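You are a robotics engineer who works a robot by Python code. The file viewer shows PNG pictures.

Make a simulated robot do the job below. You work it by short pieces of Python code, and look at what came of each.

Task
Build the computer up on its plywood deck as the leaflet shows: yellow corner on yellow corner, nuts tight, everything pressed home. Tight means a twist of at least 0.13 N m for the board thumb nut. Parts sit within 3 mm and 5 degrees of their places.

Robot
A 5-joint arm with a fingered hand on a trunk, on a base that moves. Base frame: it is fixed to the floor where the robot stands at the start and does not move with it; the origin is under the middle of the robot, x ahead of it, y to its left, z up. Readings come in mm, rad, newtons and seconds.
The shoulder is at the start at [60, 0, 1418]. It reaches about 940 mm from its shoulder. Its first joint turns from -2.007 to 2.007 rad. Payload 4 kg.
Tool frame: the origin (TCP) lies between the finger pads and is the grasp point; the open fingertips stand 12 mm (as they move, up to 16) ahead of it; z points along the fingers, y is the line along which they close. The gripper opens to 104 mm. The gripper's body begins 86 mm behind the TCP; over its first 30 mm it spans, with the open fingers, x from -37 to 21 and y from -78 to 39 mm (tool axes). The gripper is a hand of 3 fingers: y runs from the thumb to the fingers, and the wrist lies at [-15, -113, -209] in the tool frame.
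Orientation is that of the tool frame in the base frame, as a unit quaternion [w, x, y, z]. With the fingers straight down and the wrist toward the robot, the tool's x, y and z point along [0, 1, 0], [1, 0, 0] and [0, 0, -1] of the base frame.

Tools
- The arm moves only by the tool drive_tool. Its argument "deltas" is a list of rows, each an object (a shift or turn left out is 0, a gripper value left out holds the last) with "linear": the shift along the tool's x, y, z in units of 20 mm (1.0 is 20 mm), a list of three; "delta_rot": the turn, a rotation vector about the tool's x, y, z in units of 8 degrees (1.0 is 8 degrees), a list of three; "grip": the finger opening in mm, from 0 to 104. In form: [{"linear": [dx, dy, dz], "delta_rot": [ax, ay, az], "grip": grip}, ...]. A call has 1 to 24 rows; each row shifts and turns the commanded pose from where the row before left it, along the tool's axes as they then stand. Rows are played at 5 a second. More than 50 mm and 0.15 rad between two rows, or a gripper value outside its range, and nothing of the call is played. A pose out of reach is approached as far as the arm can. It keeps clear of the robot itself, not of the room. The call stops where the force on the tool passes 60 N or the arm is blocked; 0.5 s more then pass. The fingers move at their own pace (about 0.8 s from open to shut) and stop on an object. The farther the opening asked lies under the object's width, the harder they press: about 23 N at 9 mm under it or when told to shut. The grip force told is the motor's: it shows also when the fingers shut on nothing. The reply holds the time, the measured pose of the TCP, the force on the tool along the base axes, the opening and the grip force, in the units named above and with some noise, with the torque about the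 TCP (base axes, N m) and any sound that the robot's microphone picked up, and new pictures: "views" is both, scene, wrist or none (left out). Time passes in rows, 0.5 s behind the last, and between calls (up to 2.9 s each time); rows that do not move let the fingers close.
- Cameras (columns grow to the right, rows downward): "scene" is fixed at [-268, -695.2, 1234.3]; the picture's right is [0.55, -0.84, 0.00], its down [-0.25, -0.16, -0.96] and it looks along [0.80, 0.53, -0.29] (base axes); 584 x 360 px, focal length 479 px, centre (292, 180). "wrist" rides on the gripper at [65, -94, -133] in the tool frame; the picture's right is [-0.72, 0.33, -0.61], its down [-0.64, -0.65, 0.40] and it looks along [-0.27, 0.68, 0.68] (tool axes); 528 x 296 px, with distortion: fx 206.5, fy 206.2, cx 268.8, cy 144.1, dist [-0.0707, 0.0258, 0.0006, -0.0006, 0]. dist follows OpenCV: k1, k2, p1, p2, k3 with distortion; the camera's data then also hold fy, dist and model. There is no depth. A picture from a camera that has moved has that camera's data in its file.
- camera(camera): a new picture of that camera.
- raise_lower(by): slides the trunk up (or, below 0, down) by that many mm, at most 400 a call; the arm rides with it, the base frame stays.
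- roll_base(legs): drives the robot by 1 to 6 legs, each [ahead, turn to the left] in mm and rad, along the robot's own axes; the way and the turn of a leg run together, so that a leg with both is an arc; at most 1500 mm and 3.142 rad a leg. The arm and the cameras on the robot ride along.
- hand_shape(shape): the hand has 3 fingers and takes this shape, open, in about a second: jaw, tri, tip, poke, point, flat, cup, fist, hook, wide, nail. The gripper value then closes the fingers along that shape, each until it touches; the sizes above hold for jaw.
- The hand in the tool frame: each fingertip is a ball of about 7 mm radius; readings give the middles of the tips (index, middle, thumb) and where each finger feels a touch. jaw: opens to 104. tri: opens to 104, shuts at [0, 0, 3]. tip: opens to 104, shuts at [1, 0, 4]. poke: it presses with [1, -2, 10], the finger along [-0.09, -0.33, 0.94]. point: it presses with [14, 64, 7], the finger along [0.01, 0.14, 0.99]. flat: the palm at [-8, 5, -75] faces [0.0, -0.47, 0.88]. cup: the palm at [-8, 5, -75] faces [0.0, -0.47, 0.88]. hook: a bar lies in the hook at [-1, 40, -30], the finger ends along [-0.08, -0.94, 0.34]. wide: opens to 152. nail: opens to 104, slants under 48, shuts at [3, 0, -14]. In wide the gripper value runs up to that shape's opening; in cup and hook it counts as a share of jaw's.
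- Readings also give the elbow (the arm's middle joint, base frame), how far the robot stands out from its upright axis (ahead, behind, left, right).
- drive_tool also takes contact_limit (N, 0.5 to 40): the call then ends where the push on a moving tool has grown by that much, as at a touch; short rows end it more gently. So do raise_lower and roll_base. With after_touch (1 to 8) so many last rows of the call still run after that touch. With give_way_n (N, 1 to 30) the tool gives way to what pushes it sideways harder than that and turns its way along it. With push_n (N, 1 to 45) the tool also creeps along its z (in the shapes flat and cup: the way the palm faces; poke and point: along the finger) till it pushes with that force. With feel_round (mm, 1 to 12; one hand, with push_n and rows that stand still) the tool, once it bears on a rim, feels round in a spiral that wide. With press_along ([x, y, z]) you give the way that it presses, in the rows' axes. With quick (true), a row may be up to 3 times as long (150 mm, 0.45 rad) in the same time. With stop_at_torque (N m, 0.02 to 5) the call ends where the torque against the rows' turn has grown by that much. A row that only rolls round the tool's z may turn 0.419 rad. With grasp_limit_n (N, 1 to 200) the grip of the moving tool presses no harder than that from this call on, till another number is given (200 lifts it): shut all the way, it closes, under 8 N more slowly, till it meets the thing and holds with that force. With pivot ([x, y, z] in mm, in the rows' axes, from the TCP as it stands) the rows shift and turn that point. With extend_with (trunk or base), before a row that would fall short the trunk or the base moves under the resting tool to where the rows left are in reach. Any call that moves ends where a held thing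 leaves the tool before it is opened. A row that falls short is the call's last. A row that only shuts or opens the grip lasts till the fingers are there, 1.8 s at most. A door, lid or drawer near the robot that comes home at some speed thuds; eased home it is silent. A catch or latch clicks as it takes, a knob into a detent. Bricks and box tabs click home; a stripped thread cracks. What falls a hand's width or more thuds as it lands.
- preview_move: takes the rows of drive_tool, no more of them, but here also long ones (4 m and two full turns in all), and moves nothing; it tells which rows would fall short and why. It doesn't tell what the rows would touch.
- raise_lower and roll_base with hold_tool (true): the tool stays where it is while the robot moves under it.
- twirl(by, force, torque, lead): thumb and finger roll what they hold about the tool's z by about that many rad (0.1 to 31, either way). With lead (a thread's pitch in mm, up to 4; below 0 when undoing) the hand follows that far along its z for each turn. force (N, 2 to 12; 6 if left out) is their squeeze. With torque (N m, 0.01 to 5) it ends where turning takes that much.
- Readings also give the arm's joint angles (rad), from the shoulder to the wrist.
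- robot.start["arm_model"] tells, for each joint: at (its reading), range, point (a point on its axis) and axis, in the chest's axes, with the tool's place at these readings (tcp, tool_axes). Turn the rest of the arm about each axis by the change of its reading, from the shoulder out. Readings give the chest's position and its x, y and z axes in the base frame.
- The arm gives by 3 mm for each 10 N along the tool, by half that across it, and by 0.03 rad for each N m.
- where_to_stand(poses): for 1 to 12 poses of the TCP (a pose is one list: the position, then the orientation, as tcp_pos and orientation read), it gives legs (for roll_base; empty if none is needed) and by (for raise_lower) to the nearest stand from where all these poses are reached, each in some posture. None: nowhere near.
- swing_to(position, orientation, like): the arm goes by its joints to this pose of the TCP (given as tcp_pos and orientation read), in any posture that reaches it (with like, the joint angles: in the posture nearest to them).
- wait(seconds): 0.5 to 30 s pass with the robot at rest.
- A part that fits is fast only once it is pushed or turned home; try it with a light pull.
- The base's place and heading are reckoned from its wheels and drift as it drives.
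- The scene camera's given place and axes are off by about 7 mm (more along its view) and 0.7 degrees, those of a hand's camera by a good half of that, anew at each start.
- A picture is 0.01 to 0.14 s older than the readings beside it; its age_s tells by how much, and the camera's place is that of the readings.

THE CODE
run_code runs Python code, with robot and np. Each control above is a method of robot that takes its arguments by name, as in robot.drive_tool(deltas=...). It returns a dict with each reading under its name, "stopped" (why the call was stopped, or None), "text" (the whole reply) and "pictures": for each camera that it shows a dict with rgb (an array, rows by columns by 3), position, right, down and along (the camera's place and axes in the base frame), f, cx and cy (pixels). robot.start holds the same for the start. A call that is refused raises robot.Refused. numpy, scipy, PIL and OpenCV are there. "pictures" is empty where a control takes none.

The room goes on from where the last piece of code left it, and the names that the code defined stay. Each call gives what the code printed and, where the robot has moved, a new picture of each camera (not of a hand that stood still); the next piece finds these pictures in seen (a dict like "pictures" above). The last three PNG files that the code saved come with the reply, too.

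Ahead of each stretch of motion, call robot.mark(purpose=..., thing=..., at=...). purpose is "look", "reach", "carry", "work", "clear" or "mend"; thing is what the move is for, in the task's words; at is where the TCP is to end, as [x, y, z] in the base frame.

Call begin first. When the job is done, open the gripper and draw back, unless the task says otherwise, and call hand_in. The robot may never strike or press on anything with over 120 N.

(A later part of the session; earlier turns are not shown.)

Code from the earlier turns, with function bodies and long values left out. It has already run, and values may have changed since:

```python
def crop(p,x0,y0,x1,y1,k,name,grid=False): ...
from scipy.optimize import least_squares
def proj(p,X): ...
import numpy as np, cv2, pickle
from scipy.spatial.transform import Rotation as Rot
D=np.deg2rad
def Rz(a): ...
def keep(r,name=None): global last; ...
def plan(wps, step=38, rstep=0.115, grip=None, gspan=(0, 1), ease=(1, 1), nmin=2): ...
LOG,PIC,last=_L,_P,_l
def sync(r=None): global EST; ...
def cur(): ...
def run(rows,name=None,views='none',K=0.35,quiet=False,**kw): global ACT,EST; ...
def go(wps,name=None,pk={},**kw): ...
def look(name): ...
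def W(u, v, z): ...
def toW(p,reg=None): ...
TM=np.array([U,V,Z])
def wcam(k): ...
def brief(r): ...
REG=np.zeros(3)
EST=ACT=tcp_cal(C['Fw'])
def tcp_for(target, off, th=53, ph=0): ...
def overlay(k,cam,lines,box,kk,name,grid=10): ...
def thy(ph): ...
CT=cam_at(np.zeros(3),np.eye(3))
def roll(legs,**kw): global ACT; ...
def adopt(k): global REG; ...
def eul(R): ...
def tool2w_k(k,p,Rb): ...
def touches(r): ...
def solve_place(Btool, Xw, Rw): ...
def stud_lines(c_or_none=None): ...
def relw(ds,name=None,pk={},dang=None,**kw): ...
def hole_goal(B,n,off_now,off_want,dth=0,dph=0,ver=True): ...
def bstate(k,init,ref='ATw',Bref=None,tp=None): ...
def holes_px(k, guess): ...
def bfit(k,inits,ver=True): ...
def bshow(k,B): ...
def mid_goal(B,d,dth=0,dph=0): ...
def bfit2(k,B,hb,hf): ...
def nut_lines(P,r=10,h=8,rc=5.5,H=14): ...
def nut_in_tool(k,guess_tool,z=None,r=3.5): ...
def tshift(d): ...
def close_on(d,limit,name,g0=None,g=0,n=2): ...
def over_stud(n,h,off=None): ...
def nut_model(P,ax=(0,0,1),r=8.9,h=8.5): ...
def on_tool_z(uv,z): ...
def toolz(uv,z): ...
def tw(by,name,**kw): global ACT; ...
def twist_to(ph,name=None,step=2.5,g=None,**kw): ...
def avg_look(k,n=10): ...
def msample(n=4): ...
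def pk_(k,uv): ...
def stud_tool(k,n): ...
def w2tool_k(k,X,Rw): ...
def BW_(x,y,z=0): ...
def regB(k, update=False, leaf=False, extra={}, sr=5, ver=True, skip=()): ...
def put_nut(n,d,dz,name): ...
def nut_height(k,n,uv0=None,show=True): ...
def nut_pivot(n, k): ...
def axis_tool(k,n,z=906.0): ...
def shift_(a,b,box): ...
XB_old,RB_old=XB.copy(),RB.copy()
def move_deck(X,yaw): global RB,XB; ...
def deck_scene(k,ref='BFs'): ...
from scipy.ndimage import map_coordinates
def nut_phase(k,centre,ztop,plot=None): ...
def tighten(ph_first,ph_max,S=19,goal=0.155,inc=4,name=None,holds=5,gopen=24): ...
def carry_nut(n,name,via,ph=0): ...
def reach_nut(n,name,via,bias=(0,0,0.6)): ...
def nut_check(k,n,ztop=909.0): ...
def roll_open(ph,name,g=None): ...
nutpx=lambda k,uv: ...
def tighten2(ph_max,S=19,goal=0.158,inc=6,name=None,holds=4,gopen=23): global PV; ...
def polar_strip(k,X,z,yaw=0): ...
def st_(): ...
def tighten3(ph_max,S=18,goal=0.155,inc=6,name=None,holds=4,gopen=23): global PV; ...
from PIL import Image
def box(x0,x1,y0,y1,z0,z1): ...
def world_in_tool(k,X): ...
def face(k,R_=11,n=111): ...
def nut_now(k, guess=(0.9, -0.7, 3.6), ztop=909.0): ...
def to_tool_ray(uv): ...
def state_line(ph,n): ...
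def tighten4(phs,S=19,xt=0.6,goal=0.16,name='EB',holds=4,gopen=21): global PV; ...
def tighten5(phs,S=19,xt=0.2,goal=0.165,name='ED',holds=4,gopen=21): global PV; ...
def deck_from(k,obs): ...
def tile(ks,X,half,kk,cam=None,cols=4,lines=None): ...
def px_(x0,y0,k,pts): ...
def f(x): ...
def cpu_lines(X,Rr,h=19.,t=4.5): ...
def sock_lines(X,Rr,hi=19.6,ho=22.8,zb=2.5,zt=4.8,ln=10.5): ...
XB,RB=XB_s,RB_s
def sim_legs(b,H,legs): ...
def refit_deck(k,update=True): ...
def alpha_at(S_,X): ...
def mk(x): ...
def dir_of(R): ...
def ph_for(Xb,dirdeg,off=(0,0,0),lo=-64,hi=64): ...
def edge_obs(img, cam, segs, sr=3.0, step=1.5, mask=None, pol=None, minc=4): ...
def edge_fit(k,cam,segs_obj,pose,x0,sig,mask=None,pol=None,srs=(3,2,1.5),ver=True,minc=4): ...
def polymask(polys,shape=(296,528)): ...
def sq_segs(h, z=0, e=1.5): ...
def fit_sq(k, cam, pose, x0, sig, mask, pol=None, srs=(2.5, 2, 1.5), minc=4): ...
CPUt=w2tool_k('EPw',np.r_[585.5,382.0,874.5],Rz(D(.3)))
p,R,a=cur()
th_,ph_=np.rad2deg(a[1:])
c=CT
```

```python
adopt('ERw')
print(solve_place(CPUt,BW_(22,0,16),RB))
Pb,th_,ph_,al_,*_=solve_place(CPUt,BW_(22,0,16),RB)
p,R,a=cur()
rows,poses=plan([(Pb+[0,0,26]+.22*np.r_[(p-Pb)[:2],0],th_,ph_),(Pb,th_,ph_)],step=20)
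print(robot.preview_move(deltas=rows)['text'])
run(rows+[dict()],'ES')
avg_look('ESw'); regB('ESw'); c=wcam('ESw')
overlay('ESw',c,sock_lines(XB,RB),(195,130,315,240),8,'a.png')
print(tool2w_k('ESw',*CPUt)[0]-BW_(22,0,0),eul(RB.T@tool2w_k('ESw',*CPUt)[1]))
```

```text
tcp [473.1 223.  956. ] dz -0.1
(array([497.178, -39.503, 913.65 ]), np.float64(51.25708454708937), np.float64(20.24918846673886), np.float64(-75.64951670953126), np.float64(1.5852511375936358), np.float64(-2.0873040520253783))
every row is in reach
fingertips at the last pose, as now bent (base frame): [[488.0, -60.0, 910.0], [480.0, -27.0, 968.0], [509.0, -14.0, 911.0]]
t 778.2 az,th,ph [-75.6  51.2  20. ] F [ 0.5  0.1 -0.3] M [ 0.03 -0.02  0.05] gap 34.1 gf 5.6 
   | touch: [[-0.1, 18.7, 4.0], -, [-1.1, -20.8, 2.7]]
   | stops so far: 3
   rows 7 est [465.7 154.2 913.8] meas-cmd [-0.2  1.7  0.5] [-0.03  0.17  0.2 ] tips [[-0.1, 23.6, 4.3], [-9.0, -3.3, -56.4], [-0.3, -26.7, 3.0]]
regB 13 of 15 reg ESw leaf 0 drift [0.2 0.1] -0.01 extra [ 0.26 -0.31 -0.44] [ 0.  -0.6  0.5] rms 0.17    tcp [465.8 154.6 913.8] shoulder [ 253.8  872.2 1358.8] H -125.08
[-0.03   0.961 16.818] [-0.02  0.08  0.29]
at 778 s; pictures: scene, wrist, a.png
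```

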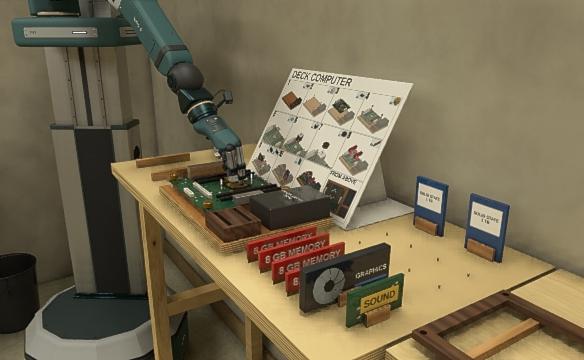

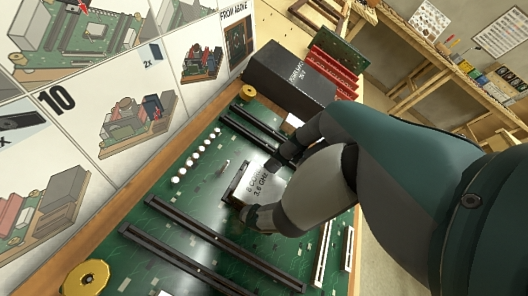

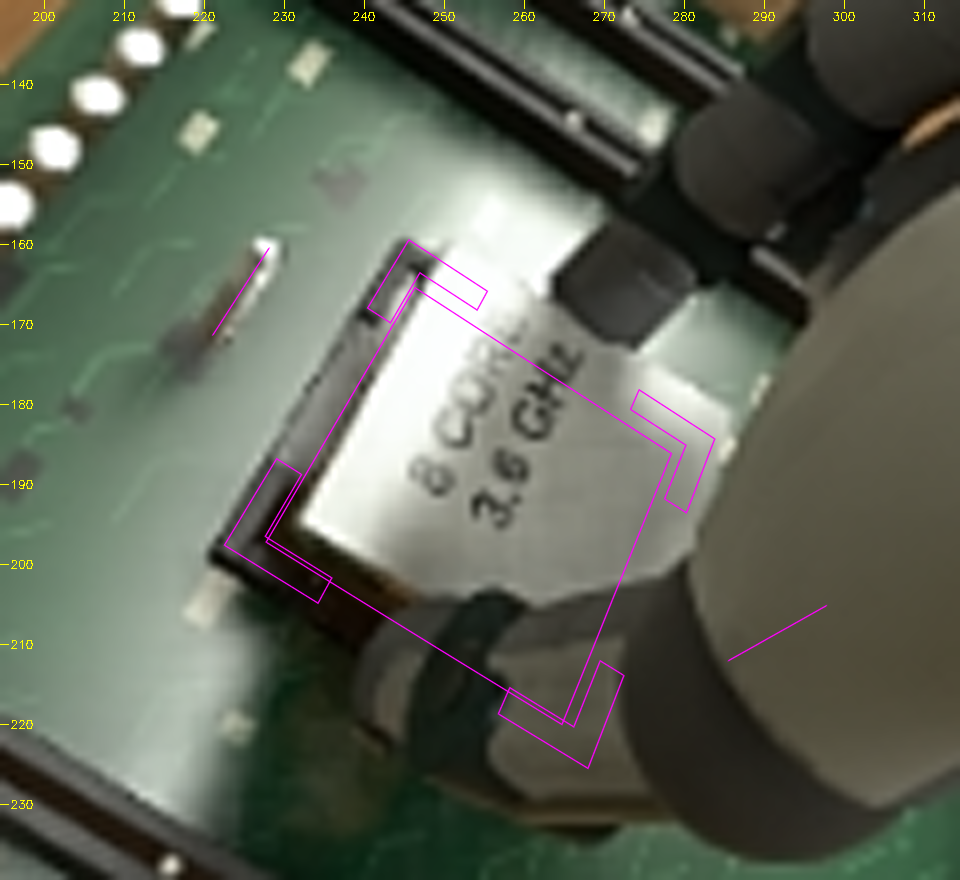

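```python
from scipy.ndimage import gaussian_filter
def plane_patch(k,cam,X,Rr,g1,g2,z=0.):
    img=PIC[k].get('f32',PIC[k]['rgb'].astype(float)); A_,B_=np.meshgrid(g1,g2,indexing='ij')
    P=X+np.c_[A_.ravel(),B_.ravel(),np.full(A_.size,z)]@Rr.T; uv=proj(cam,P)
    return np.stack([map_coordinates(img[:,:,i],[uv[:,1],uv[:,0]],order=3,mode='nearest') for i in range(3)],-1).reshape(len(g1),len(g2),3)
gg=np.arange(26,-26.1,-.2)
ims=[np.clip(plane_patch(k,CT,*CPUt,gg,gg),0,255).astype(np.uint8) for k in ('EPw','EQw','ERw','ESw')]
ims=[cv2.resize(i,None,fx=2,fy=2,interpolation=cv2.INTER_CUBIC) for i in ims]
for i in ims: cv2.rectangle(i,(int((26-19.4)*10),)*2,(int((26+19.4)*10),)*2,(255,0,255),1)
Image.fromarray(np.vstack([np.hstack(ims[:2]),np.hstack(ims[2:])])).save('a.png')
tg1=np.arange(14,-2.1,-.4); tg2=np.arange(15,-15.1,-.4)
def hp(a): a=a.mean(2); l=gaussian_filter(a,6); h=gaussian_filter(a,.8)/l-1; return h/np.sqrt(gaussian_filter(h*h,8)+2e-4)
TXT=hp(plane_patch('EPw',CT,*CPUt,tg1,tg2))
def cpu_track(k,init,sig=(3,3,.7,1.5,6,4),cam=None):
    cam=cam or CT
    def pose(x): return init[0]+init[1]@x[:3],init[1]@Rot.from_rotvec(np.deg2rad(x[3:])).as_matrix()
    best=min(((np.sum((hp(plane_patch(k,cam,*pose(np.array([a,b,0,0,0,0.])),tg1,tg2))-TXT)**2),a,b) for a in np.arange(-3,3.1,1) for b in np.arange(-3,3.1,1)))
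    f=lambda x:np.r_[(hp(plane_patch(k,cam,*pose(x),tg1,tg2))-TXT).ravel()*.5,x/np.array(sig)]
    s=least_squares(f,[best[1],best[2],0,0,0,0],diff_step=None,x_scale=[1,1,1,3,3,3],jac='3-point'); print(k,'shift',s.x.round(2),'rms',np.sqrt(np.mean(s.fun[:-6]**2)).round(2)); return pose(s.x)
for k in ('EQw','ERw','ESw'): CP=cpu_track(k,CPUt)
```

```text
EQw shift [-0.43  0.29  0.01  0.15  1.01 -1.11] rms 0.15
ERw shift [-1.1   0.34 -0.37 -0.41  0.51  0.7 ] rms 0.21
ESw shift [-1.18  0.05 -0.85 -0.37  0.17  0.89] rms 0.27
at 778 s; pictures: a.png
```

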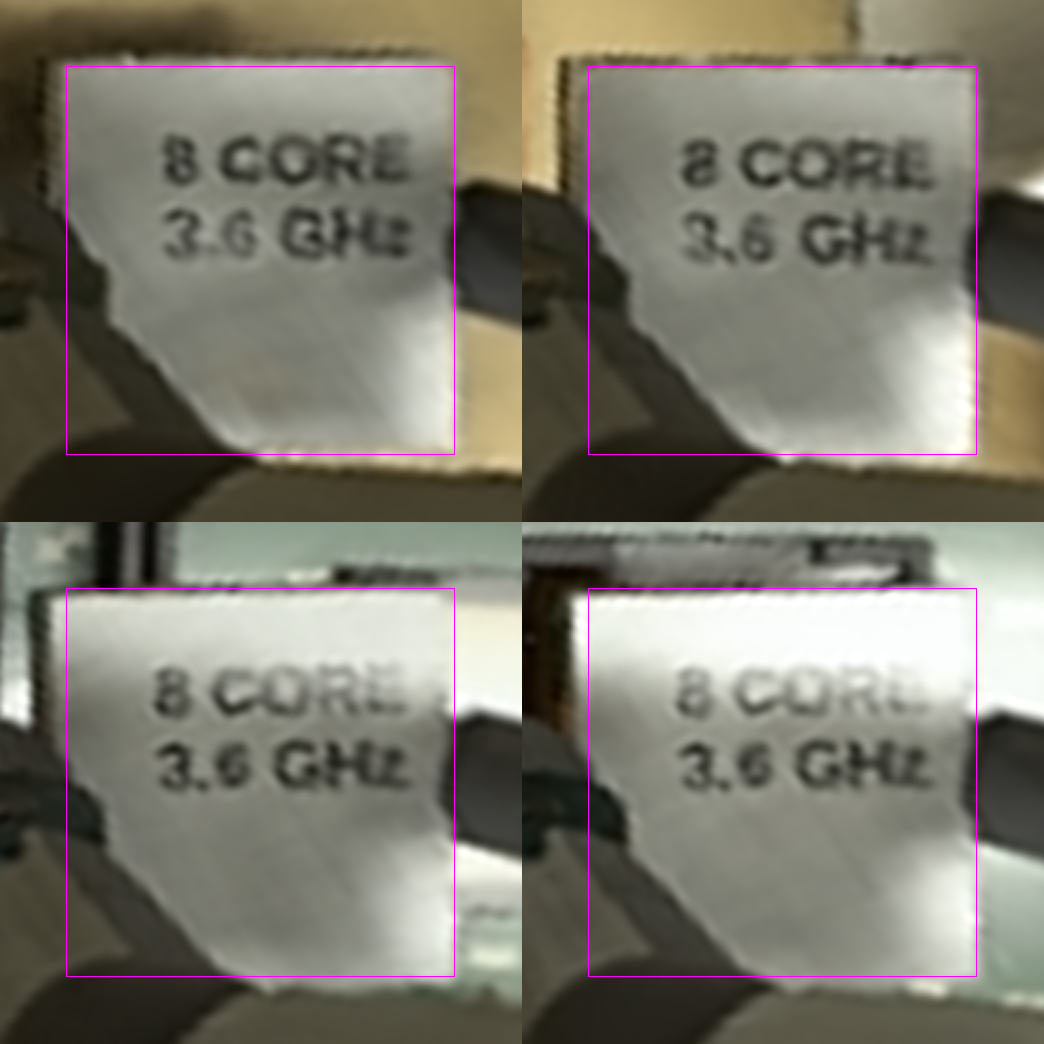

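```python
def multi_sq(ks,XBs,z0=2.5,h0=18.8):
    so=sq_segs(1,0,.08); x=np.array([22,0,z0,0,h0]); data=[]
    for it,sr in enumerate((2.5,1.5)):
        data=[]
        for k in ks:
            Xb,Rb=XBs[k]; cam=wcam(k); img=PIC[k].get('f32',PIC[k]['rgb']).astype(float)
            ob=edge_obs(img,cam,[(Xb+Rb@(x[:3]+Rz(D(x[3]))@a*x[4]),Xb+Rb@(x[:3]+Rz(D(x[3]))@b*x[4])) for a,b in so],sr,minc=15)
            data.append((Xb,Rb,cam,np.array([so[i][0]+(so[i][1]-so[i][0])*t for i,t,*_ in ob]),np.array([o[2] for o in ob]),np.array([o[3] for o in ob])))
        f=lambda x:np.concatenate([((proj(cam,Xb+(x[:3]+x[4]*Pm@Rz(D(x[3])).T)@Rb.T)-U_)*N_).sum(1)/.3 for Xb,Rb,cam,Pm,U_,N_ in data])
        s=least_squares(f,x,loss='soft_l1'); x=s.x
    print(x.round(2),np.median(abs(s.fun))*.3); return x
XBs={k:(XB_old,RB_old) for k in ['BJw','BKw','BOw','BPw']}
regB('EJw'); regB('EKw'); XBs['EJw']=(XB,RB); XBs['EKw']=(XB,RB)
SK=multi_sq(list(XBs),XBs)
CPUc=np.array([0.35,0.15,0])
def cpu_err(k,CP):
    X,Rr=tool2w_k(k,CP[0]+CP[1]@CPUc,CP[1]); e=RB.T@(X-XB)-[SK[0],SK[1],0]; print('cpu top centre rel socket',e.round(2),'ang',eul(RB.T@Rr)); return e,RB.T@Rr
cpu_err('ESw',CP)
c=wcam('BKw'); 
im=np.clip(plane_patch('BKw',c,XB_old+RB_old@[22,0,0],RB_old,gg,gg,z=4.8)*2.2,0,255).astype(np.uint8); im2=np.clip(plane_patch('BOw',wcam('BOw'),XB_old+RB_old@[22,0,0],RB_old,gg,gg,z=4.8)*2.2,0,255).astype(np.uint8)
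ims=[cv2.resize(i,None,fx=3,fy=3,interpolation=cv2.INTER_CUBIC) for i in (im,im2)]
for i in ims:
    for h_ in (20,23): cv2.rectangle(i,(int((26-h_)*15)+1,)*2,(int((26+h_)*15)+1,)*2,(255,0,255),1)
Image.fromarray(np.hstack(ims)).save('a.png')
```

```text
regB 30 of 30 reg EJw leaf 0 drift [-0. -0.] 0.0 extra [ 0.32 -0.5  -0.71] [-0.6 -0.1 -0.2] rms 0.1    tcp [ 465.8   30.9 1060.4] shoulder [ 253.8  872.2 1358.8] H -125.08
regB 25 of 26 reg EKw leaf 0 drift [-0.  -0.1] 0.01 extra [ 0.39 -0.62 -0.95] [-1.2 -0.  -0.5] rms 0.1    tcp [ 262.8  351.8 1059.6] shoulder [ 253.8  872.2 1358.8] H -125.08
[22.22  0.22  1.71  0.01 18.84] 0.04914069396873399
cpu top centre rel socket [-1.11  0.94 15.96] ang [-0.4   0.25  1.18]
at 778 s; pictures: a.png
```

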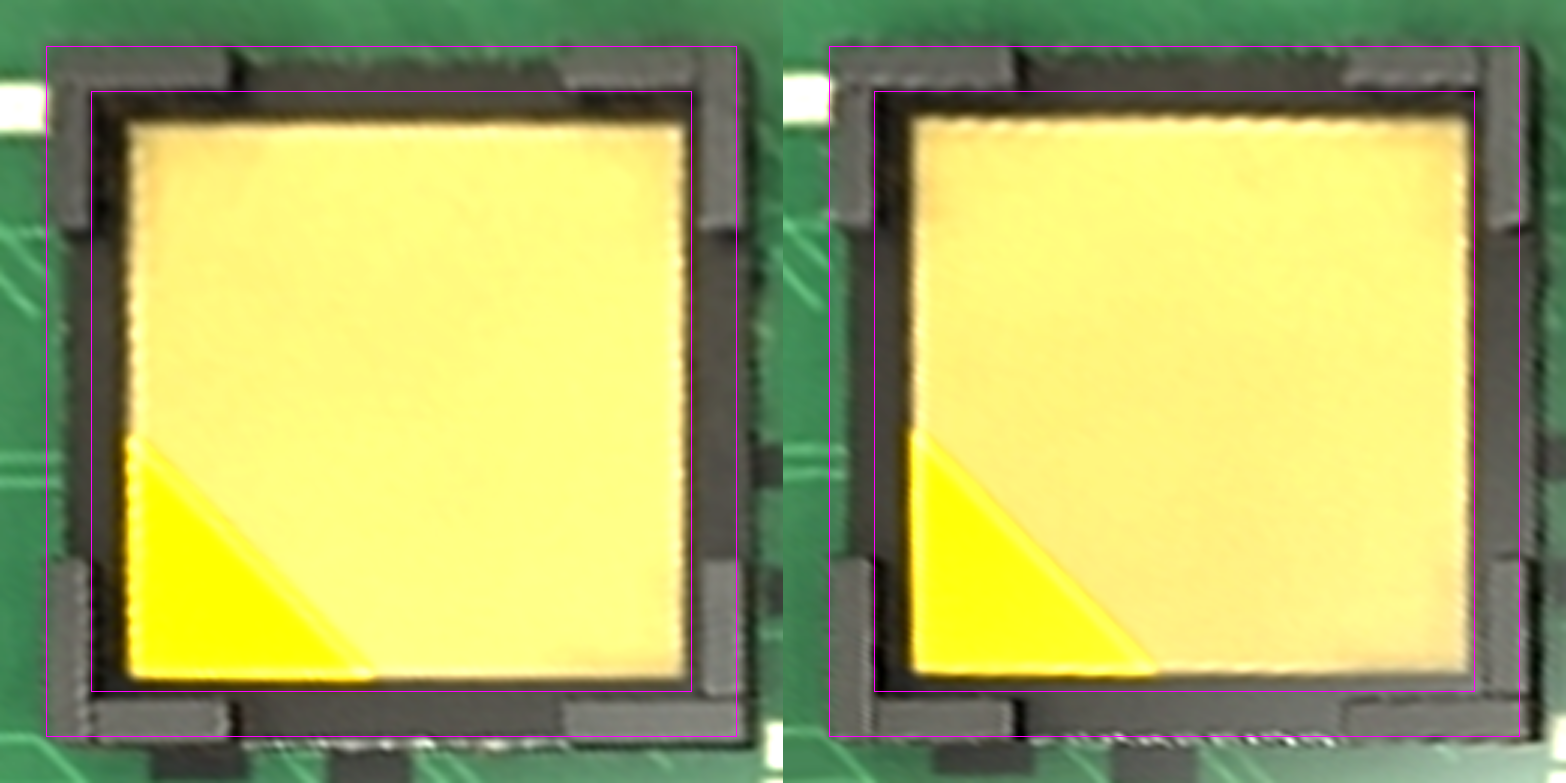

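```python
def correct(CPt,dpos,dyaw):
    # waypoint that shifts the tool point CPt by dpos (board axes) and turns the hand by dyaw about the vertical
    p,R,a=cur(); X=p+R@CPt+Rz(REG[2])@TM.T@RB@np.array(dpos,float); th0,ph0=np.rad2deg(a[1:]); d0=dir_of(R)
    ph=ph_for(X,d0+dyaw,CPt,max(ph0-12,-75),min(ph0+12,75)); th=th0+thy(ph)-thy(ph0)
    return tcp_for(X,CPt,th,ph),th,ph
e,Re=cpu_err('ESw',CP)
wp=correct(CP[0],[-e[0],-e[1],11.5-e[2]],-0.9); print(wp)
rows,_=plan([wp],step=3); run(rows+[dict()],'ET',contact_limit=2.5)
avg_look('ETw'); regB('ETw'); CP=cpu_track('ETw',CP); e,Re=cpu_err('ETw',CP)
def sock2(X,Rr): return sock_lines(X+Rr@[.2,.2,0],Rr,20.5,23.3,1.7,3.3,11)[1:]
def show_cpu(k,CP,name='a.png'):
    X,Rr=tool2w_k(k,CP[0]+CP[1]@CPUc,CP[1]); overlay(k,wcam(k),sock2(XB,RB)+[(l,1) for l in cpu_lines(X,Rr,19.9,4.6)[:2]],(210,145,300,225),11,name)
show_cpu('ETw',CP)
```

```text
cpu top centre rel socket [-1.11  0.94 15.96] ang [-0.4   0.25  1.18]
(array([497.905, -40.243, 909.36 ]), np.float64(51.04691483572358), 21.308971412785905)
t 779.2 az,th,ph [-75.6  50.9  21.2] F [-0.2 -0.2  0.3] M [ 0.026 -0.011  0.02 ] gap 33.3 gf 5.0 
   | touch: [[0.1, 19.6, 3.8], -, [-0.9, -20.8, 3.1]]
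   | stops so far: 3
   rows 4 est [466.8 153.3 909.4] meas-cmd [0.1 0.2 0.1] [-0.21  0.01  0.03] tips [[-0.1, 23.6, 4.3], [-9.0, -3.3, -56.4], [-1.0, -26.0, 2.7]]
regB 13 of 13 reg ETw leaf 0 drift [0. 0.] -0.0 extra [ 0.01 -0.02 -0.02] [-0.7 -0.7  0.1] rms 0.22    tcp [466.7 153.5 909.4] shoulder [ 253.9  872.1 1358.8] H -125.08
ETw shift [ 0.05 -0.69 -0.58  0.03  0.38 -0.04] rms 0.28
cpu top centre rel socket [-0.05 -0.88 10.45] ang [-0.46 -0.13  0.2 ]
at 779 s; pictures: scene, wrist, a.png
```

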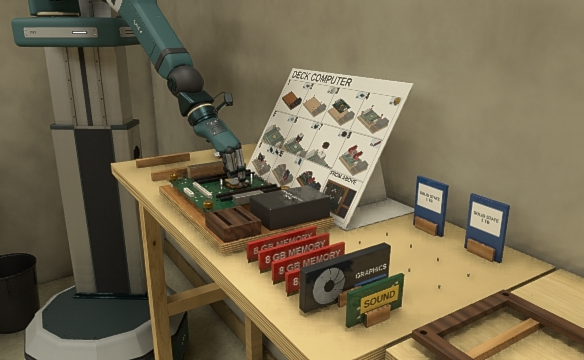

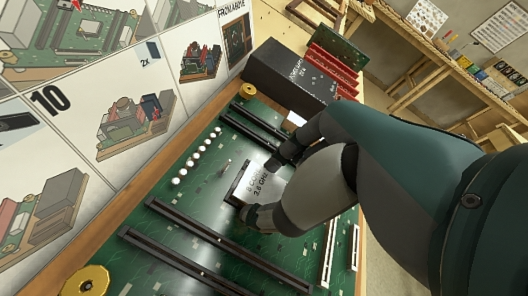

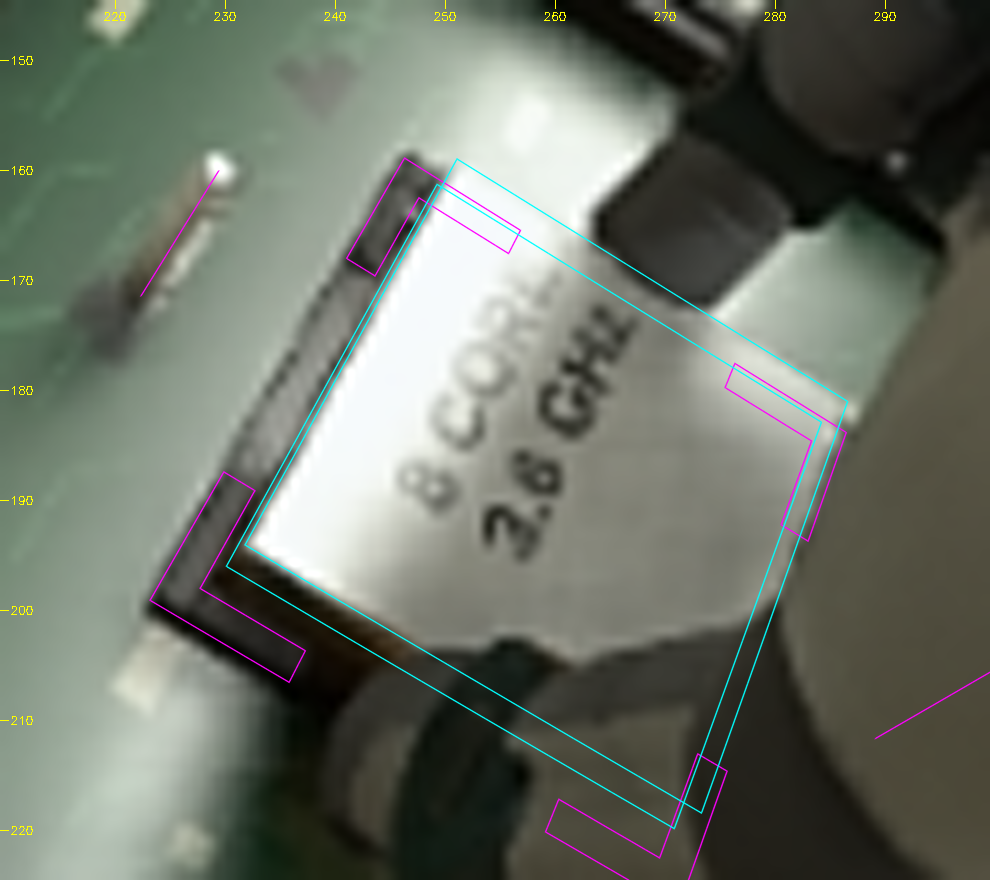

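```python
CP=cpu_track('ETw',CPUt,sig=(3,3,.02,.3,3,4)); e,Re=cpu_err('ETw',CP); print(CP[0]+CP[1]@CPUc, toW(cur()[0])[2]-894.6)
show_cpu('ETw',CP)
```

```text
ETw shift [-0.84  0.25 -0.    0.16  0.75  0.74] rms 0.29
cpu top centre rel socket [ 0.22  0.01 11.88] ang [0.05 0.07 0.09]
[-0.277 -0.771  3.069] 14.799996451560219
at 779 s; pictures: a.png
```

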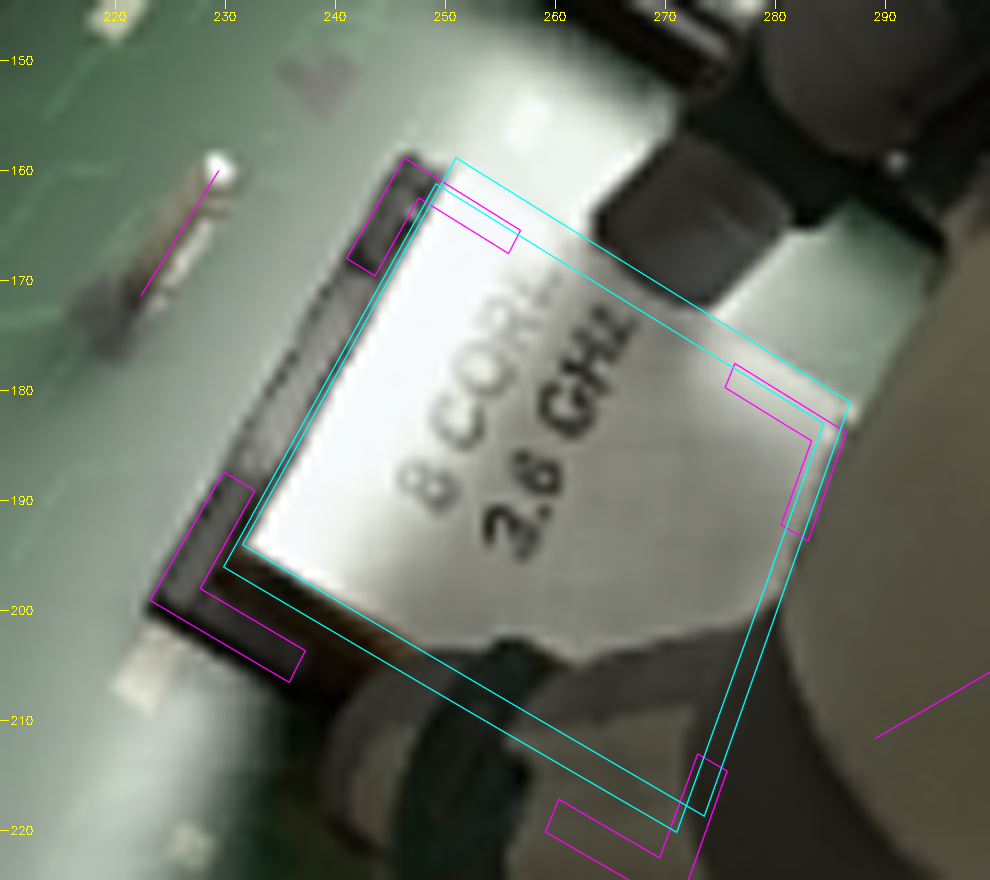

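```python
wp=correct(CP[0],[-0.2,0,-5.8],0)
rows,_=plan([wp],step=1.2,ease=(0,0)); run(rows,'EU',contact_limit=2.5)
if last['stopped']: sync(); ACT=EST
avg_look('EUw'); regB('EUw'); CP=cpu_track('EUw',CPUt,sig=(3,3,.02,.3,3,4)); e,Re=cpu_err('EUw',CP); print(toW(cur()[0])[2]-894.6)
show_cpu('EUw',CP)
```

```text
t 780.5 az,th,ph [-75.6  51.   21.2] F [ 0.1 -0.6  1. ] M [0.009 0.004 0.03 ] gap 28.1 gf 4.8 STOP
   | touch: [[-3.0, 18.6, 8.7], -, [-4.1, -21.1, 10.4]]
   | stops so far: 3
   | stopped in row 4: the force on the tool changed by as much as was asked; the commanded pose now lies on the row's line, as far along as the tool got
   rows 5 est [467.  152.6 910.4] meas-cmd [ 0.5 -0.7  6.8] [-0.16  0.01  0.05] tips [[-0.6, 17.9, 2.7], [-9.0, -3.3, -56.4], [-0.1, -20.6, 2.0]]
regB 12 of 12 reg EUw leaf 0 drift [-0. -0.] 0.0 extra [-0.15  0.18  0.25] [-0.  -0.3  0.2] rms 0.14    tcp [466.9 152.8 910.4] shoulder [ 253.6  872.4 1358.8] H -125.08
EUw shift [-0.25  4.1  -0.    0.25 -1.13  0.32] rms 0.38
cpu top centre rel socket [ 1.13  3.24 12.44] ang [ 0.01 -1.81 -0.33]
15.840315399075394
at 780 s; pictures: scene, wrist, a.png
```

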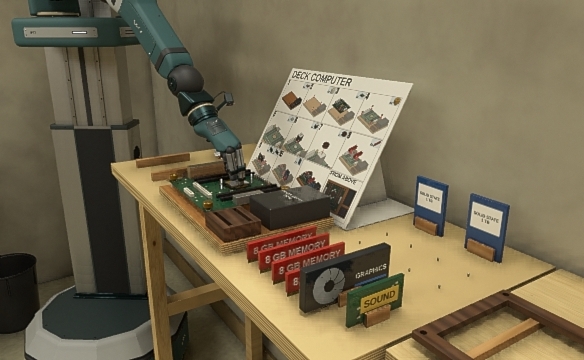

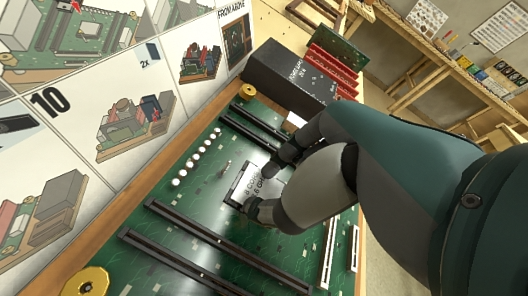

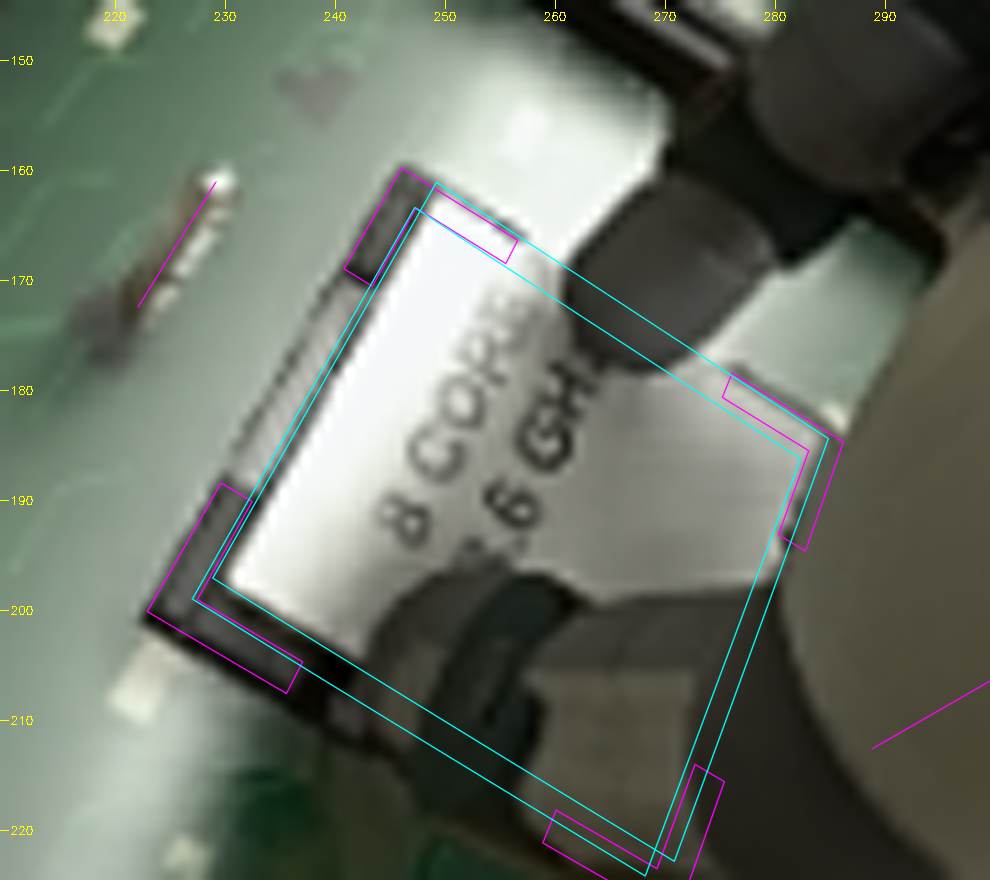

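```python
print(last['text'])
def w_track(k,z):
    X,Rr=w2tool_k(k,BW_(SK[0]-.35,SK[1]-.15,z),RB); return cpu_track(k,(X,Rr),sig=(3,3,.02,.1,.1,4))
for z in (6.0,6.5,7.0): cpu_err('EUw',w_track('EUw',z))
robot.mark(purpose='work',thing='CPU',at=[float(x) for x in W(*BW_(22,0,17))])
p,R,a=cur(); th_,ph_=np.rad2deg(a[1:])
Xp=p+R@world_in_tool('EUw',BW_(22.2,0.2,6.3)); print(R.T@(Xp-p))
tg=tcp_for(Xp+[0,0,9.5+3],[0,0,3.5],th_,ph_)
rows,_=plan([(tg,th_,ph_)],step=3)
rows[-1]['grip']=6
run(rows,'EV')
```

```text
time_s: 780.5
tcp_pos: [497.9, -40.6, 911.2]
orientation: [0.026, 0.968, -0.223, 0.111]
force: [-0.1, -0.6, 1.0]
moment: [0.01, 0.0, 0.03]
finger_gap: 28.1
grip_force: 4.8
shape: tip
fingertips: [[-0.6, 17.9, 2.7], [-9.0, -3.3, -56.4], [-0.1, -20.6, 2.0]]
touch: [[-3.0, 18.6, 8.7], -, [-4.1, -21.1, 10.4]]
joint angles: [-0.864, 1.55, 0.0, 0.782, 0.0, 0.127, 0.37]
elbow: [535.8, 370.6, 1328.3]
joints allow a turn about the tool's z of: [0.0, 0.0]
trunk travel left (down, up): [-871.0, 119.0]
robot x, y, heading: [639.6, 740.1, -2.591]
stands out: [584.0, 286.0, 616.0, 326.0]
chest position: [641.5, 735.2, 1358.7]
chest axes: [[-0.854, -0.5202, 0.0], [0.5202, -0.854, -0.0001], [0.0001, -0.0001, 1.0]]
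stops so far: 3
stopped in row 4: the force on the tool changed by as much as was asked; the commanded pose now lies on the row's line, as far along as the tool got
EUw shift [-0.05 -0.79  0.   -0.06  0.   -0.68] rms 0.38
cpu top centre rel socket [-0.05 -0.8   6.  ] ang [-0.06  0.   -0.68]
EUw shift [ 0.04 -0.49  0.   -0.05  0.   -0.67] rms 0.38
cpu top centre rel socket [ 0.04 -0.49  6.5 ] ang [-0.05  0.   -0.67]
EUw shift [ 0.13 -0.18  0.   -0.04 -0.   -0.66] rms 0.38
cpu top centre rel socket [ 0.13 -0.18  7.  ] ang [-0.04 -0.   -0.66]
[-2.175 -1.366  8.923]
t 781.5 az,th,ph [-75.6  50.9  21.2] F [ 0.1 -0.4 -0.9] M [ 0.004 -0.009  0.03 ] gap 28.1 gf 5.0 
   | touch: [[2.0, 19.1, 9.3], -, [-4.8, -20.7, 10.1]]
   | stops so far: 3
   rows 4 est [466.2 154.  916.9] meas-cmd [-0.3  0.3 -0.6] [-0.08  0.01  0.01] tips [[-0.6, 17.9, 2.7], [-9.0, -3.3, -56.4], [-0.1, -20.6, 2.0]]
at 782 s; pictures: scene, wrist
```

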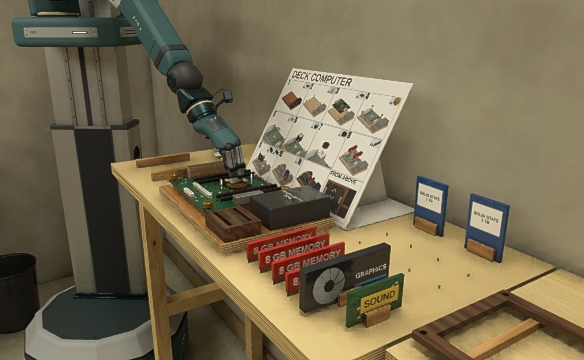

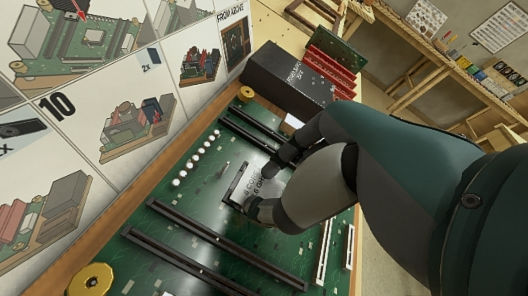

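```python
avg_look('EVw'); regB('EVw')
CPu=w_track('EUw',6.6); print(CPu[0]+CPu[1]@CPUc)
CP=cpu_track('EVw',CPu,sig=(3,3,.02,.5,6,4)); e,Re=cpu_err('EVw',CP)
show_cpu('EVw',CP)
crop(PIC['EVs'],205,160,265,200,14,'b.png')
```

```text
regB 13 of 14 reg EVw leaf 0 drift [-0.1 -0. ] 0.01 extra [-0.3   0.38  0.54] [ 0.5 -0.1  0.4] rms 0.15    tcp [466.4 155.1 916.9] shoulder [ 253.8  872.3 1358.8] H -125.07
EUw shift [ 0.06 -0.43  0.   -0.05  0.   -0.67] rms 0.38
[-2.03  -0.959  8.649]
EVw shift [ 0.28  0.05  0.   -1.6   1.89  0.56] rms 0.4
cpu top centre rel socket [-0.32  1.99 12.7 ] ang [-1.63  1.91 -0.13]
at 782 s; pictures: a.png, b.png
```

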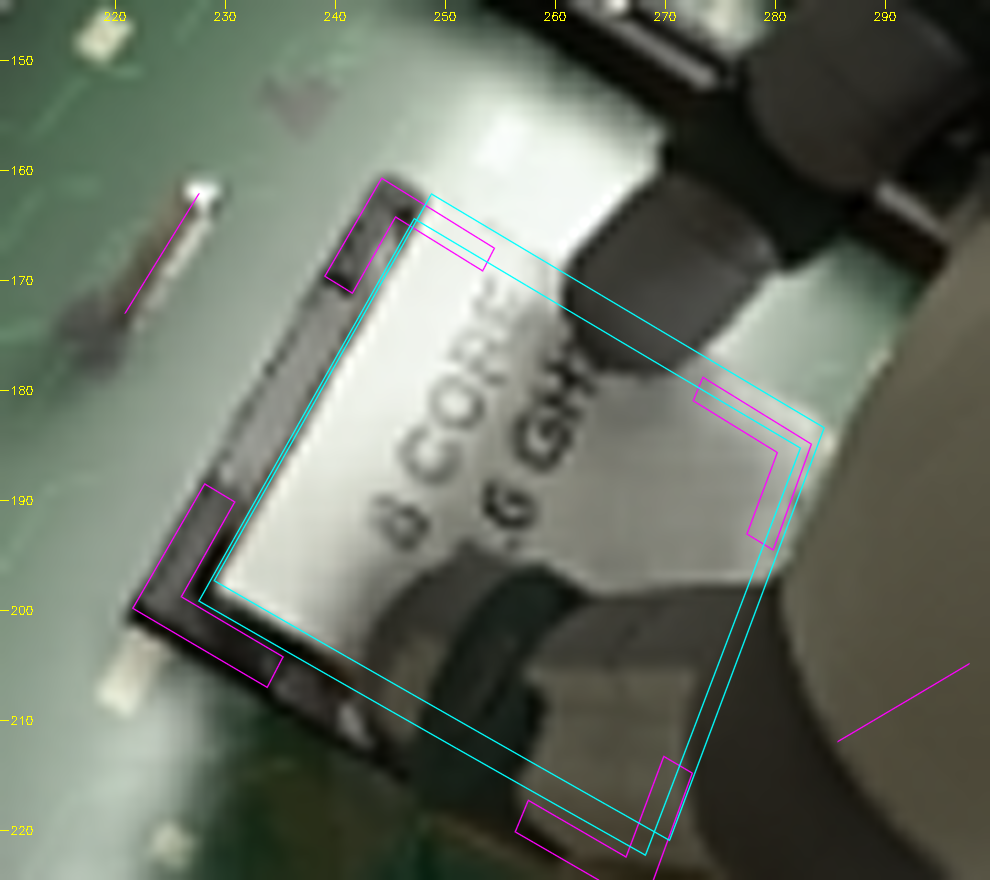

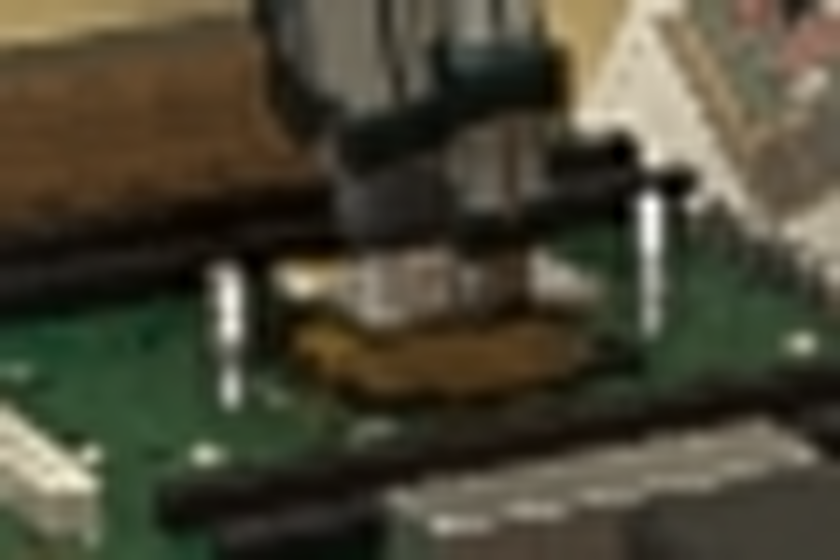

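```python
robot.mark(purpose='mend',thing='CPU',at=[float(x) for x in W(*BW_(22,0,15))])
wp=correct(CP[0],[0.3,-1.9,-3.2],0)
rows,_=plan([wp],step=2); run(rows+[dict()],'EW',contact_limit=2.5)
if last['stopped']: sync(); ACT=EST
avg_look('EWw'); regB('EWw'); CP=cpu_track('EWw',CPu,sig=(3,3,.02,.5,6,4)); e,Re=cpu_err('EWw',CP)
show_cpu('EWw',CP)
```

```text
t 783.0 az,th,ph [-75.6  51.   21.2] F [-0.3  0.2  0.6] M [ 0.004 -0.009  0.   ] gap 20.2 gf 5.2 STOP
   | touch: [-, -, [-5.9, -15.1, 10.7]]
   | stops so far: 3
   | stopped in row 5: the held thing left the tool; the commanded pose is now the measured one
   rows 5 est [466.9 153.5 912.9] meas-cmd [ 0.5  1.4 -0.9] [ 0.06 -0.   -0.  ] tips [[1.0, 12.5, 2.4], [-9.0, -3.3, -56.4], [1.1, -13.9, 2.2]]
regB 15 of 15 reg EWw leaf 0 drift [-0. -0.] 0.0 extra [ 0.05 -0.06 -0.08] [-0.  -0.1  0.1] rms 0.16    tcp [467.  153.2 912.9] shoulder [ 253.8  872.2 1358.8] H -125.08
EWw shift [-3.89 -5.14  0.    0.13 14.46 -4.32] rms 0.51
cpu top centre rel socket [-3.86 -5.11  9.41] ang [ 0.2  14.48 -4.99]
at 784 s; pictures: scene, wrist, a.png
```

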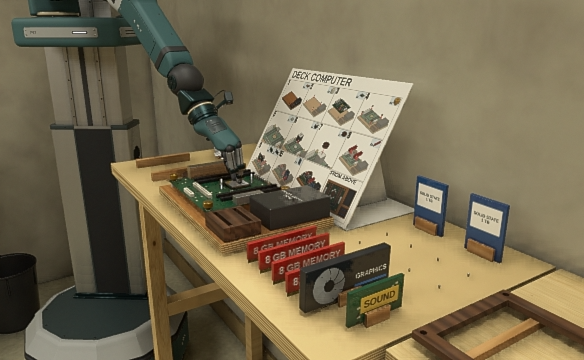

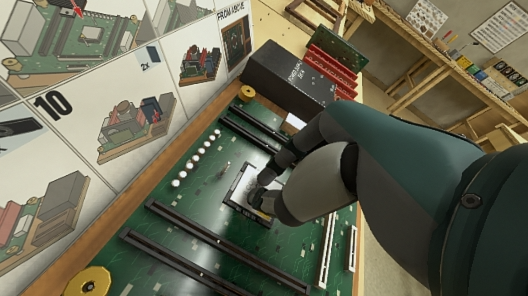

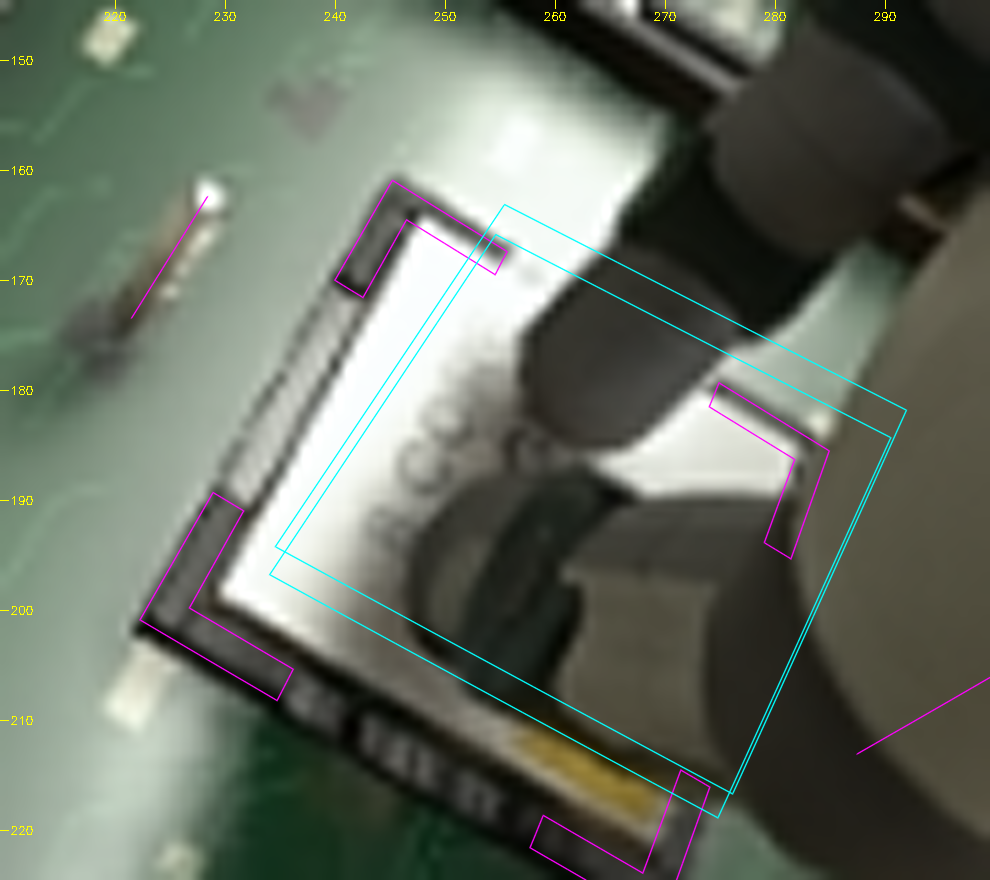

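```python
c=wcam('EWw'); Xs=BW_(SK[0],SK[1],6.3)
overlay('EWw',c,sock2(XB,RB)+[(l,1) for l in cpu_lines(Xs,RB,19.9,4.6)[:1]],(210,150,300,235),11,'a.png')
ims=[cv2.resize(np.clip(plane_patch('EWw',c,BW_(SK[0],SK[1],z),RB,gg,gg),0,255).astype(np.uint8),None,fx=3,fy=3,interpolation=cv2.INTER_CUBIC) for z in (6.3,)]
ims.append(cv2.resize(np.clip(plane_patch('EUw',wcam('EUw'),BW_(SK[0],SK[1],6.3),RB,gg,gg),0,255).astype(np.uint8),None,fx=3,fy=3,interpolation=cv2.INTER_CUBIC))
for i in ims: cv2.rectangle(i,(int((26-19.9)*15)+1,)*2,(int((26+19.9)*15)+1,)*2,(255,0,255),1)
Image.fromarray(np.hstack(ims)).save('b.png')
```

```text
at 784 s; pictures: a.png, b.png
```

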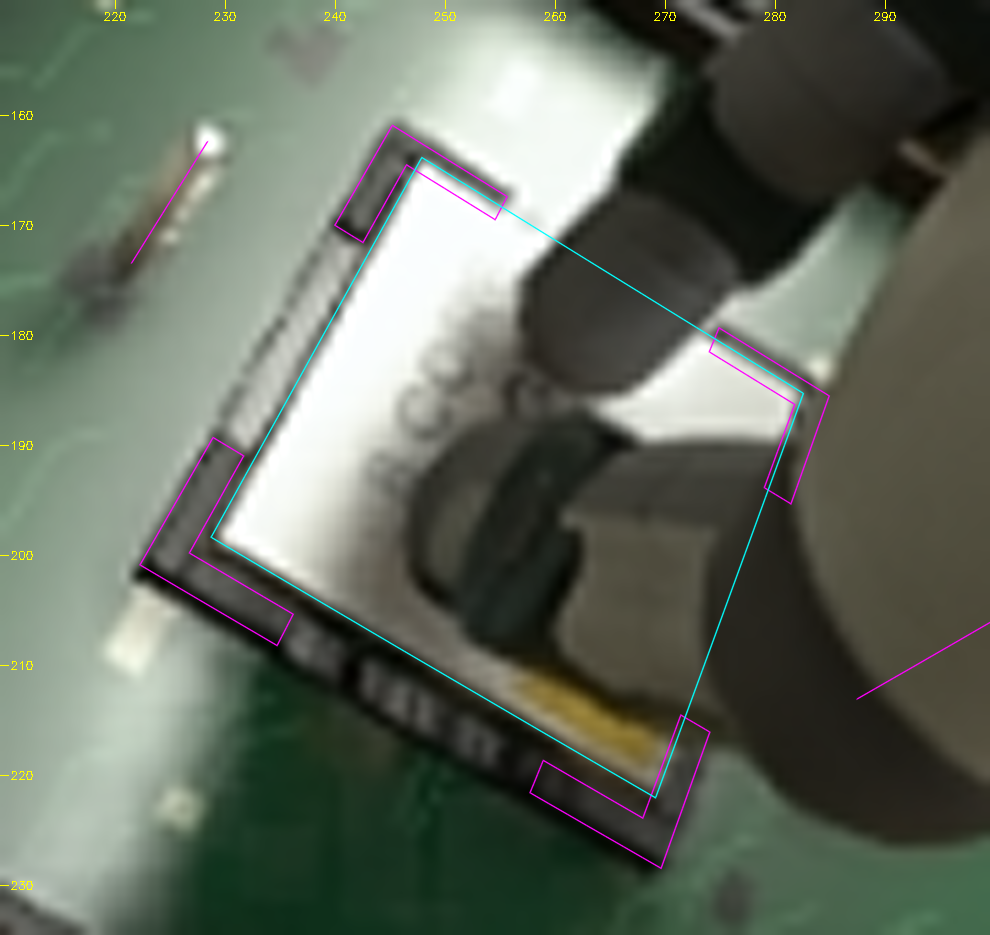

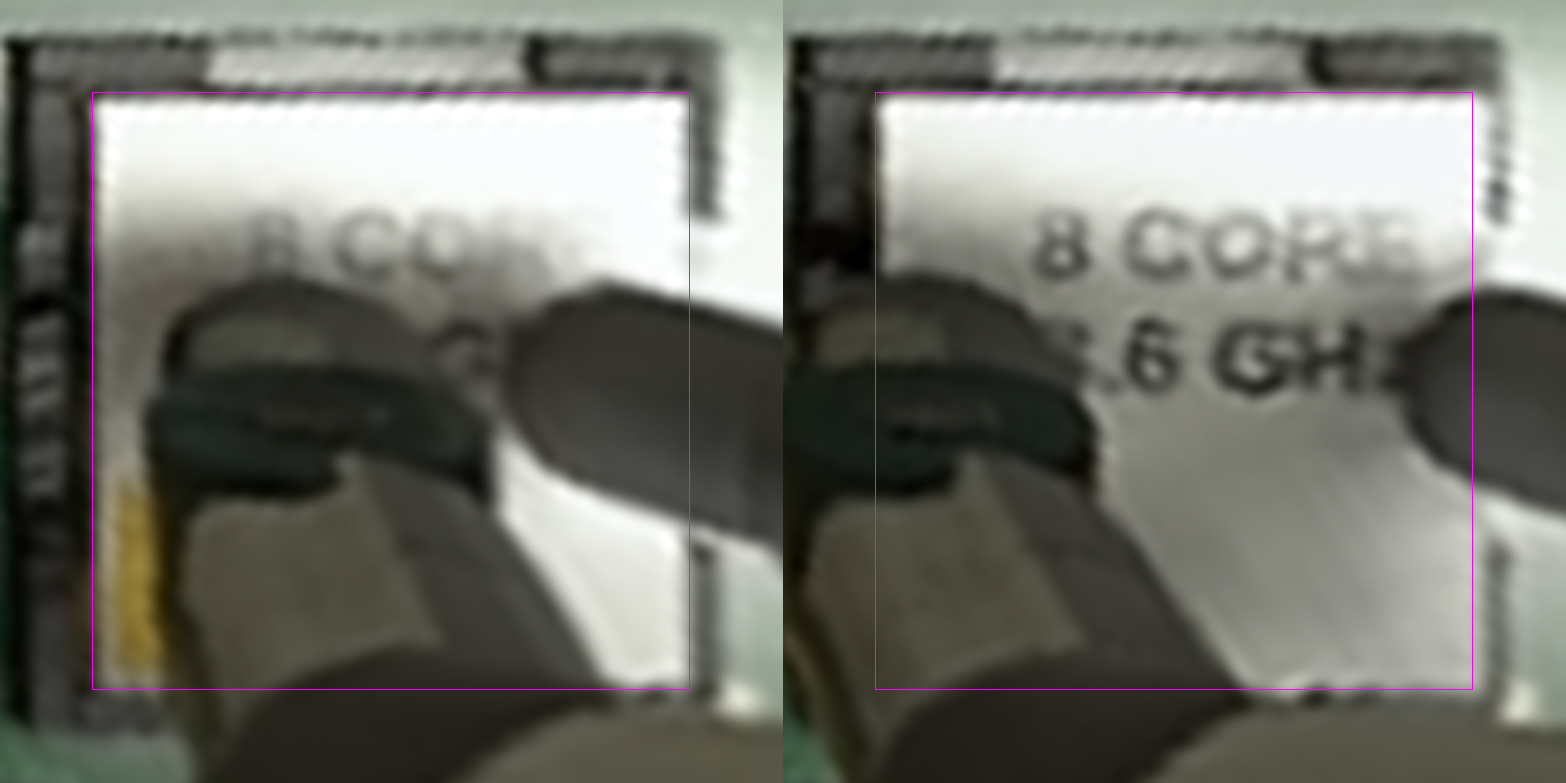

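```python
robot.mark(purpose='work',thing='CPU',at=[float(x) for x in cur()[0]-[0,0,3]])
def press(n,rows=3,name=None,g=None,**kw):
    global ACT
    p,R,a=cur(); dn=R.T@np.array([0,0,-1.]); rr=[dict() for _ in range(rows)]
    if g is not None: rr[0]['grip']=g
    r=keep(robot.drive_tool(deltas=rr,push_n=n,press_along=[float(x) for x in dn],**kw)); brief(r); sync(); ACT=EST
    print('   tcp',toW(EST[0]).round(1),r['fingertips'])
    if name: look(name)
    return r
r=press(16,8,'EX')
```

```text
t 785.7 az,th,ph [-75.6  50.5  21.2] F [-0.   1.6 16.7] M [ 0.158  0.089 -0.02 ] gap 3.5 gf 0.1 
   | mean force: [0.23, 2.97, 14.37]
   | touch: [[-4.6, 10.3, 11.0], -, [-5.6, -9.9, 10.8]]
   | stops so far: 3
   tcp [466.1 151.8 912.7] [[1.2, 7.8, 4.1], [-9.2, -4.1, -49.9], [1.1, -8.8, 2.8]]
at 786 s; pictures: scene, wrist
```

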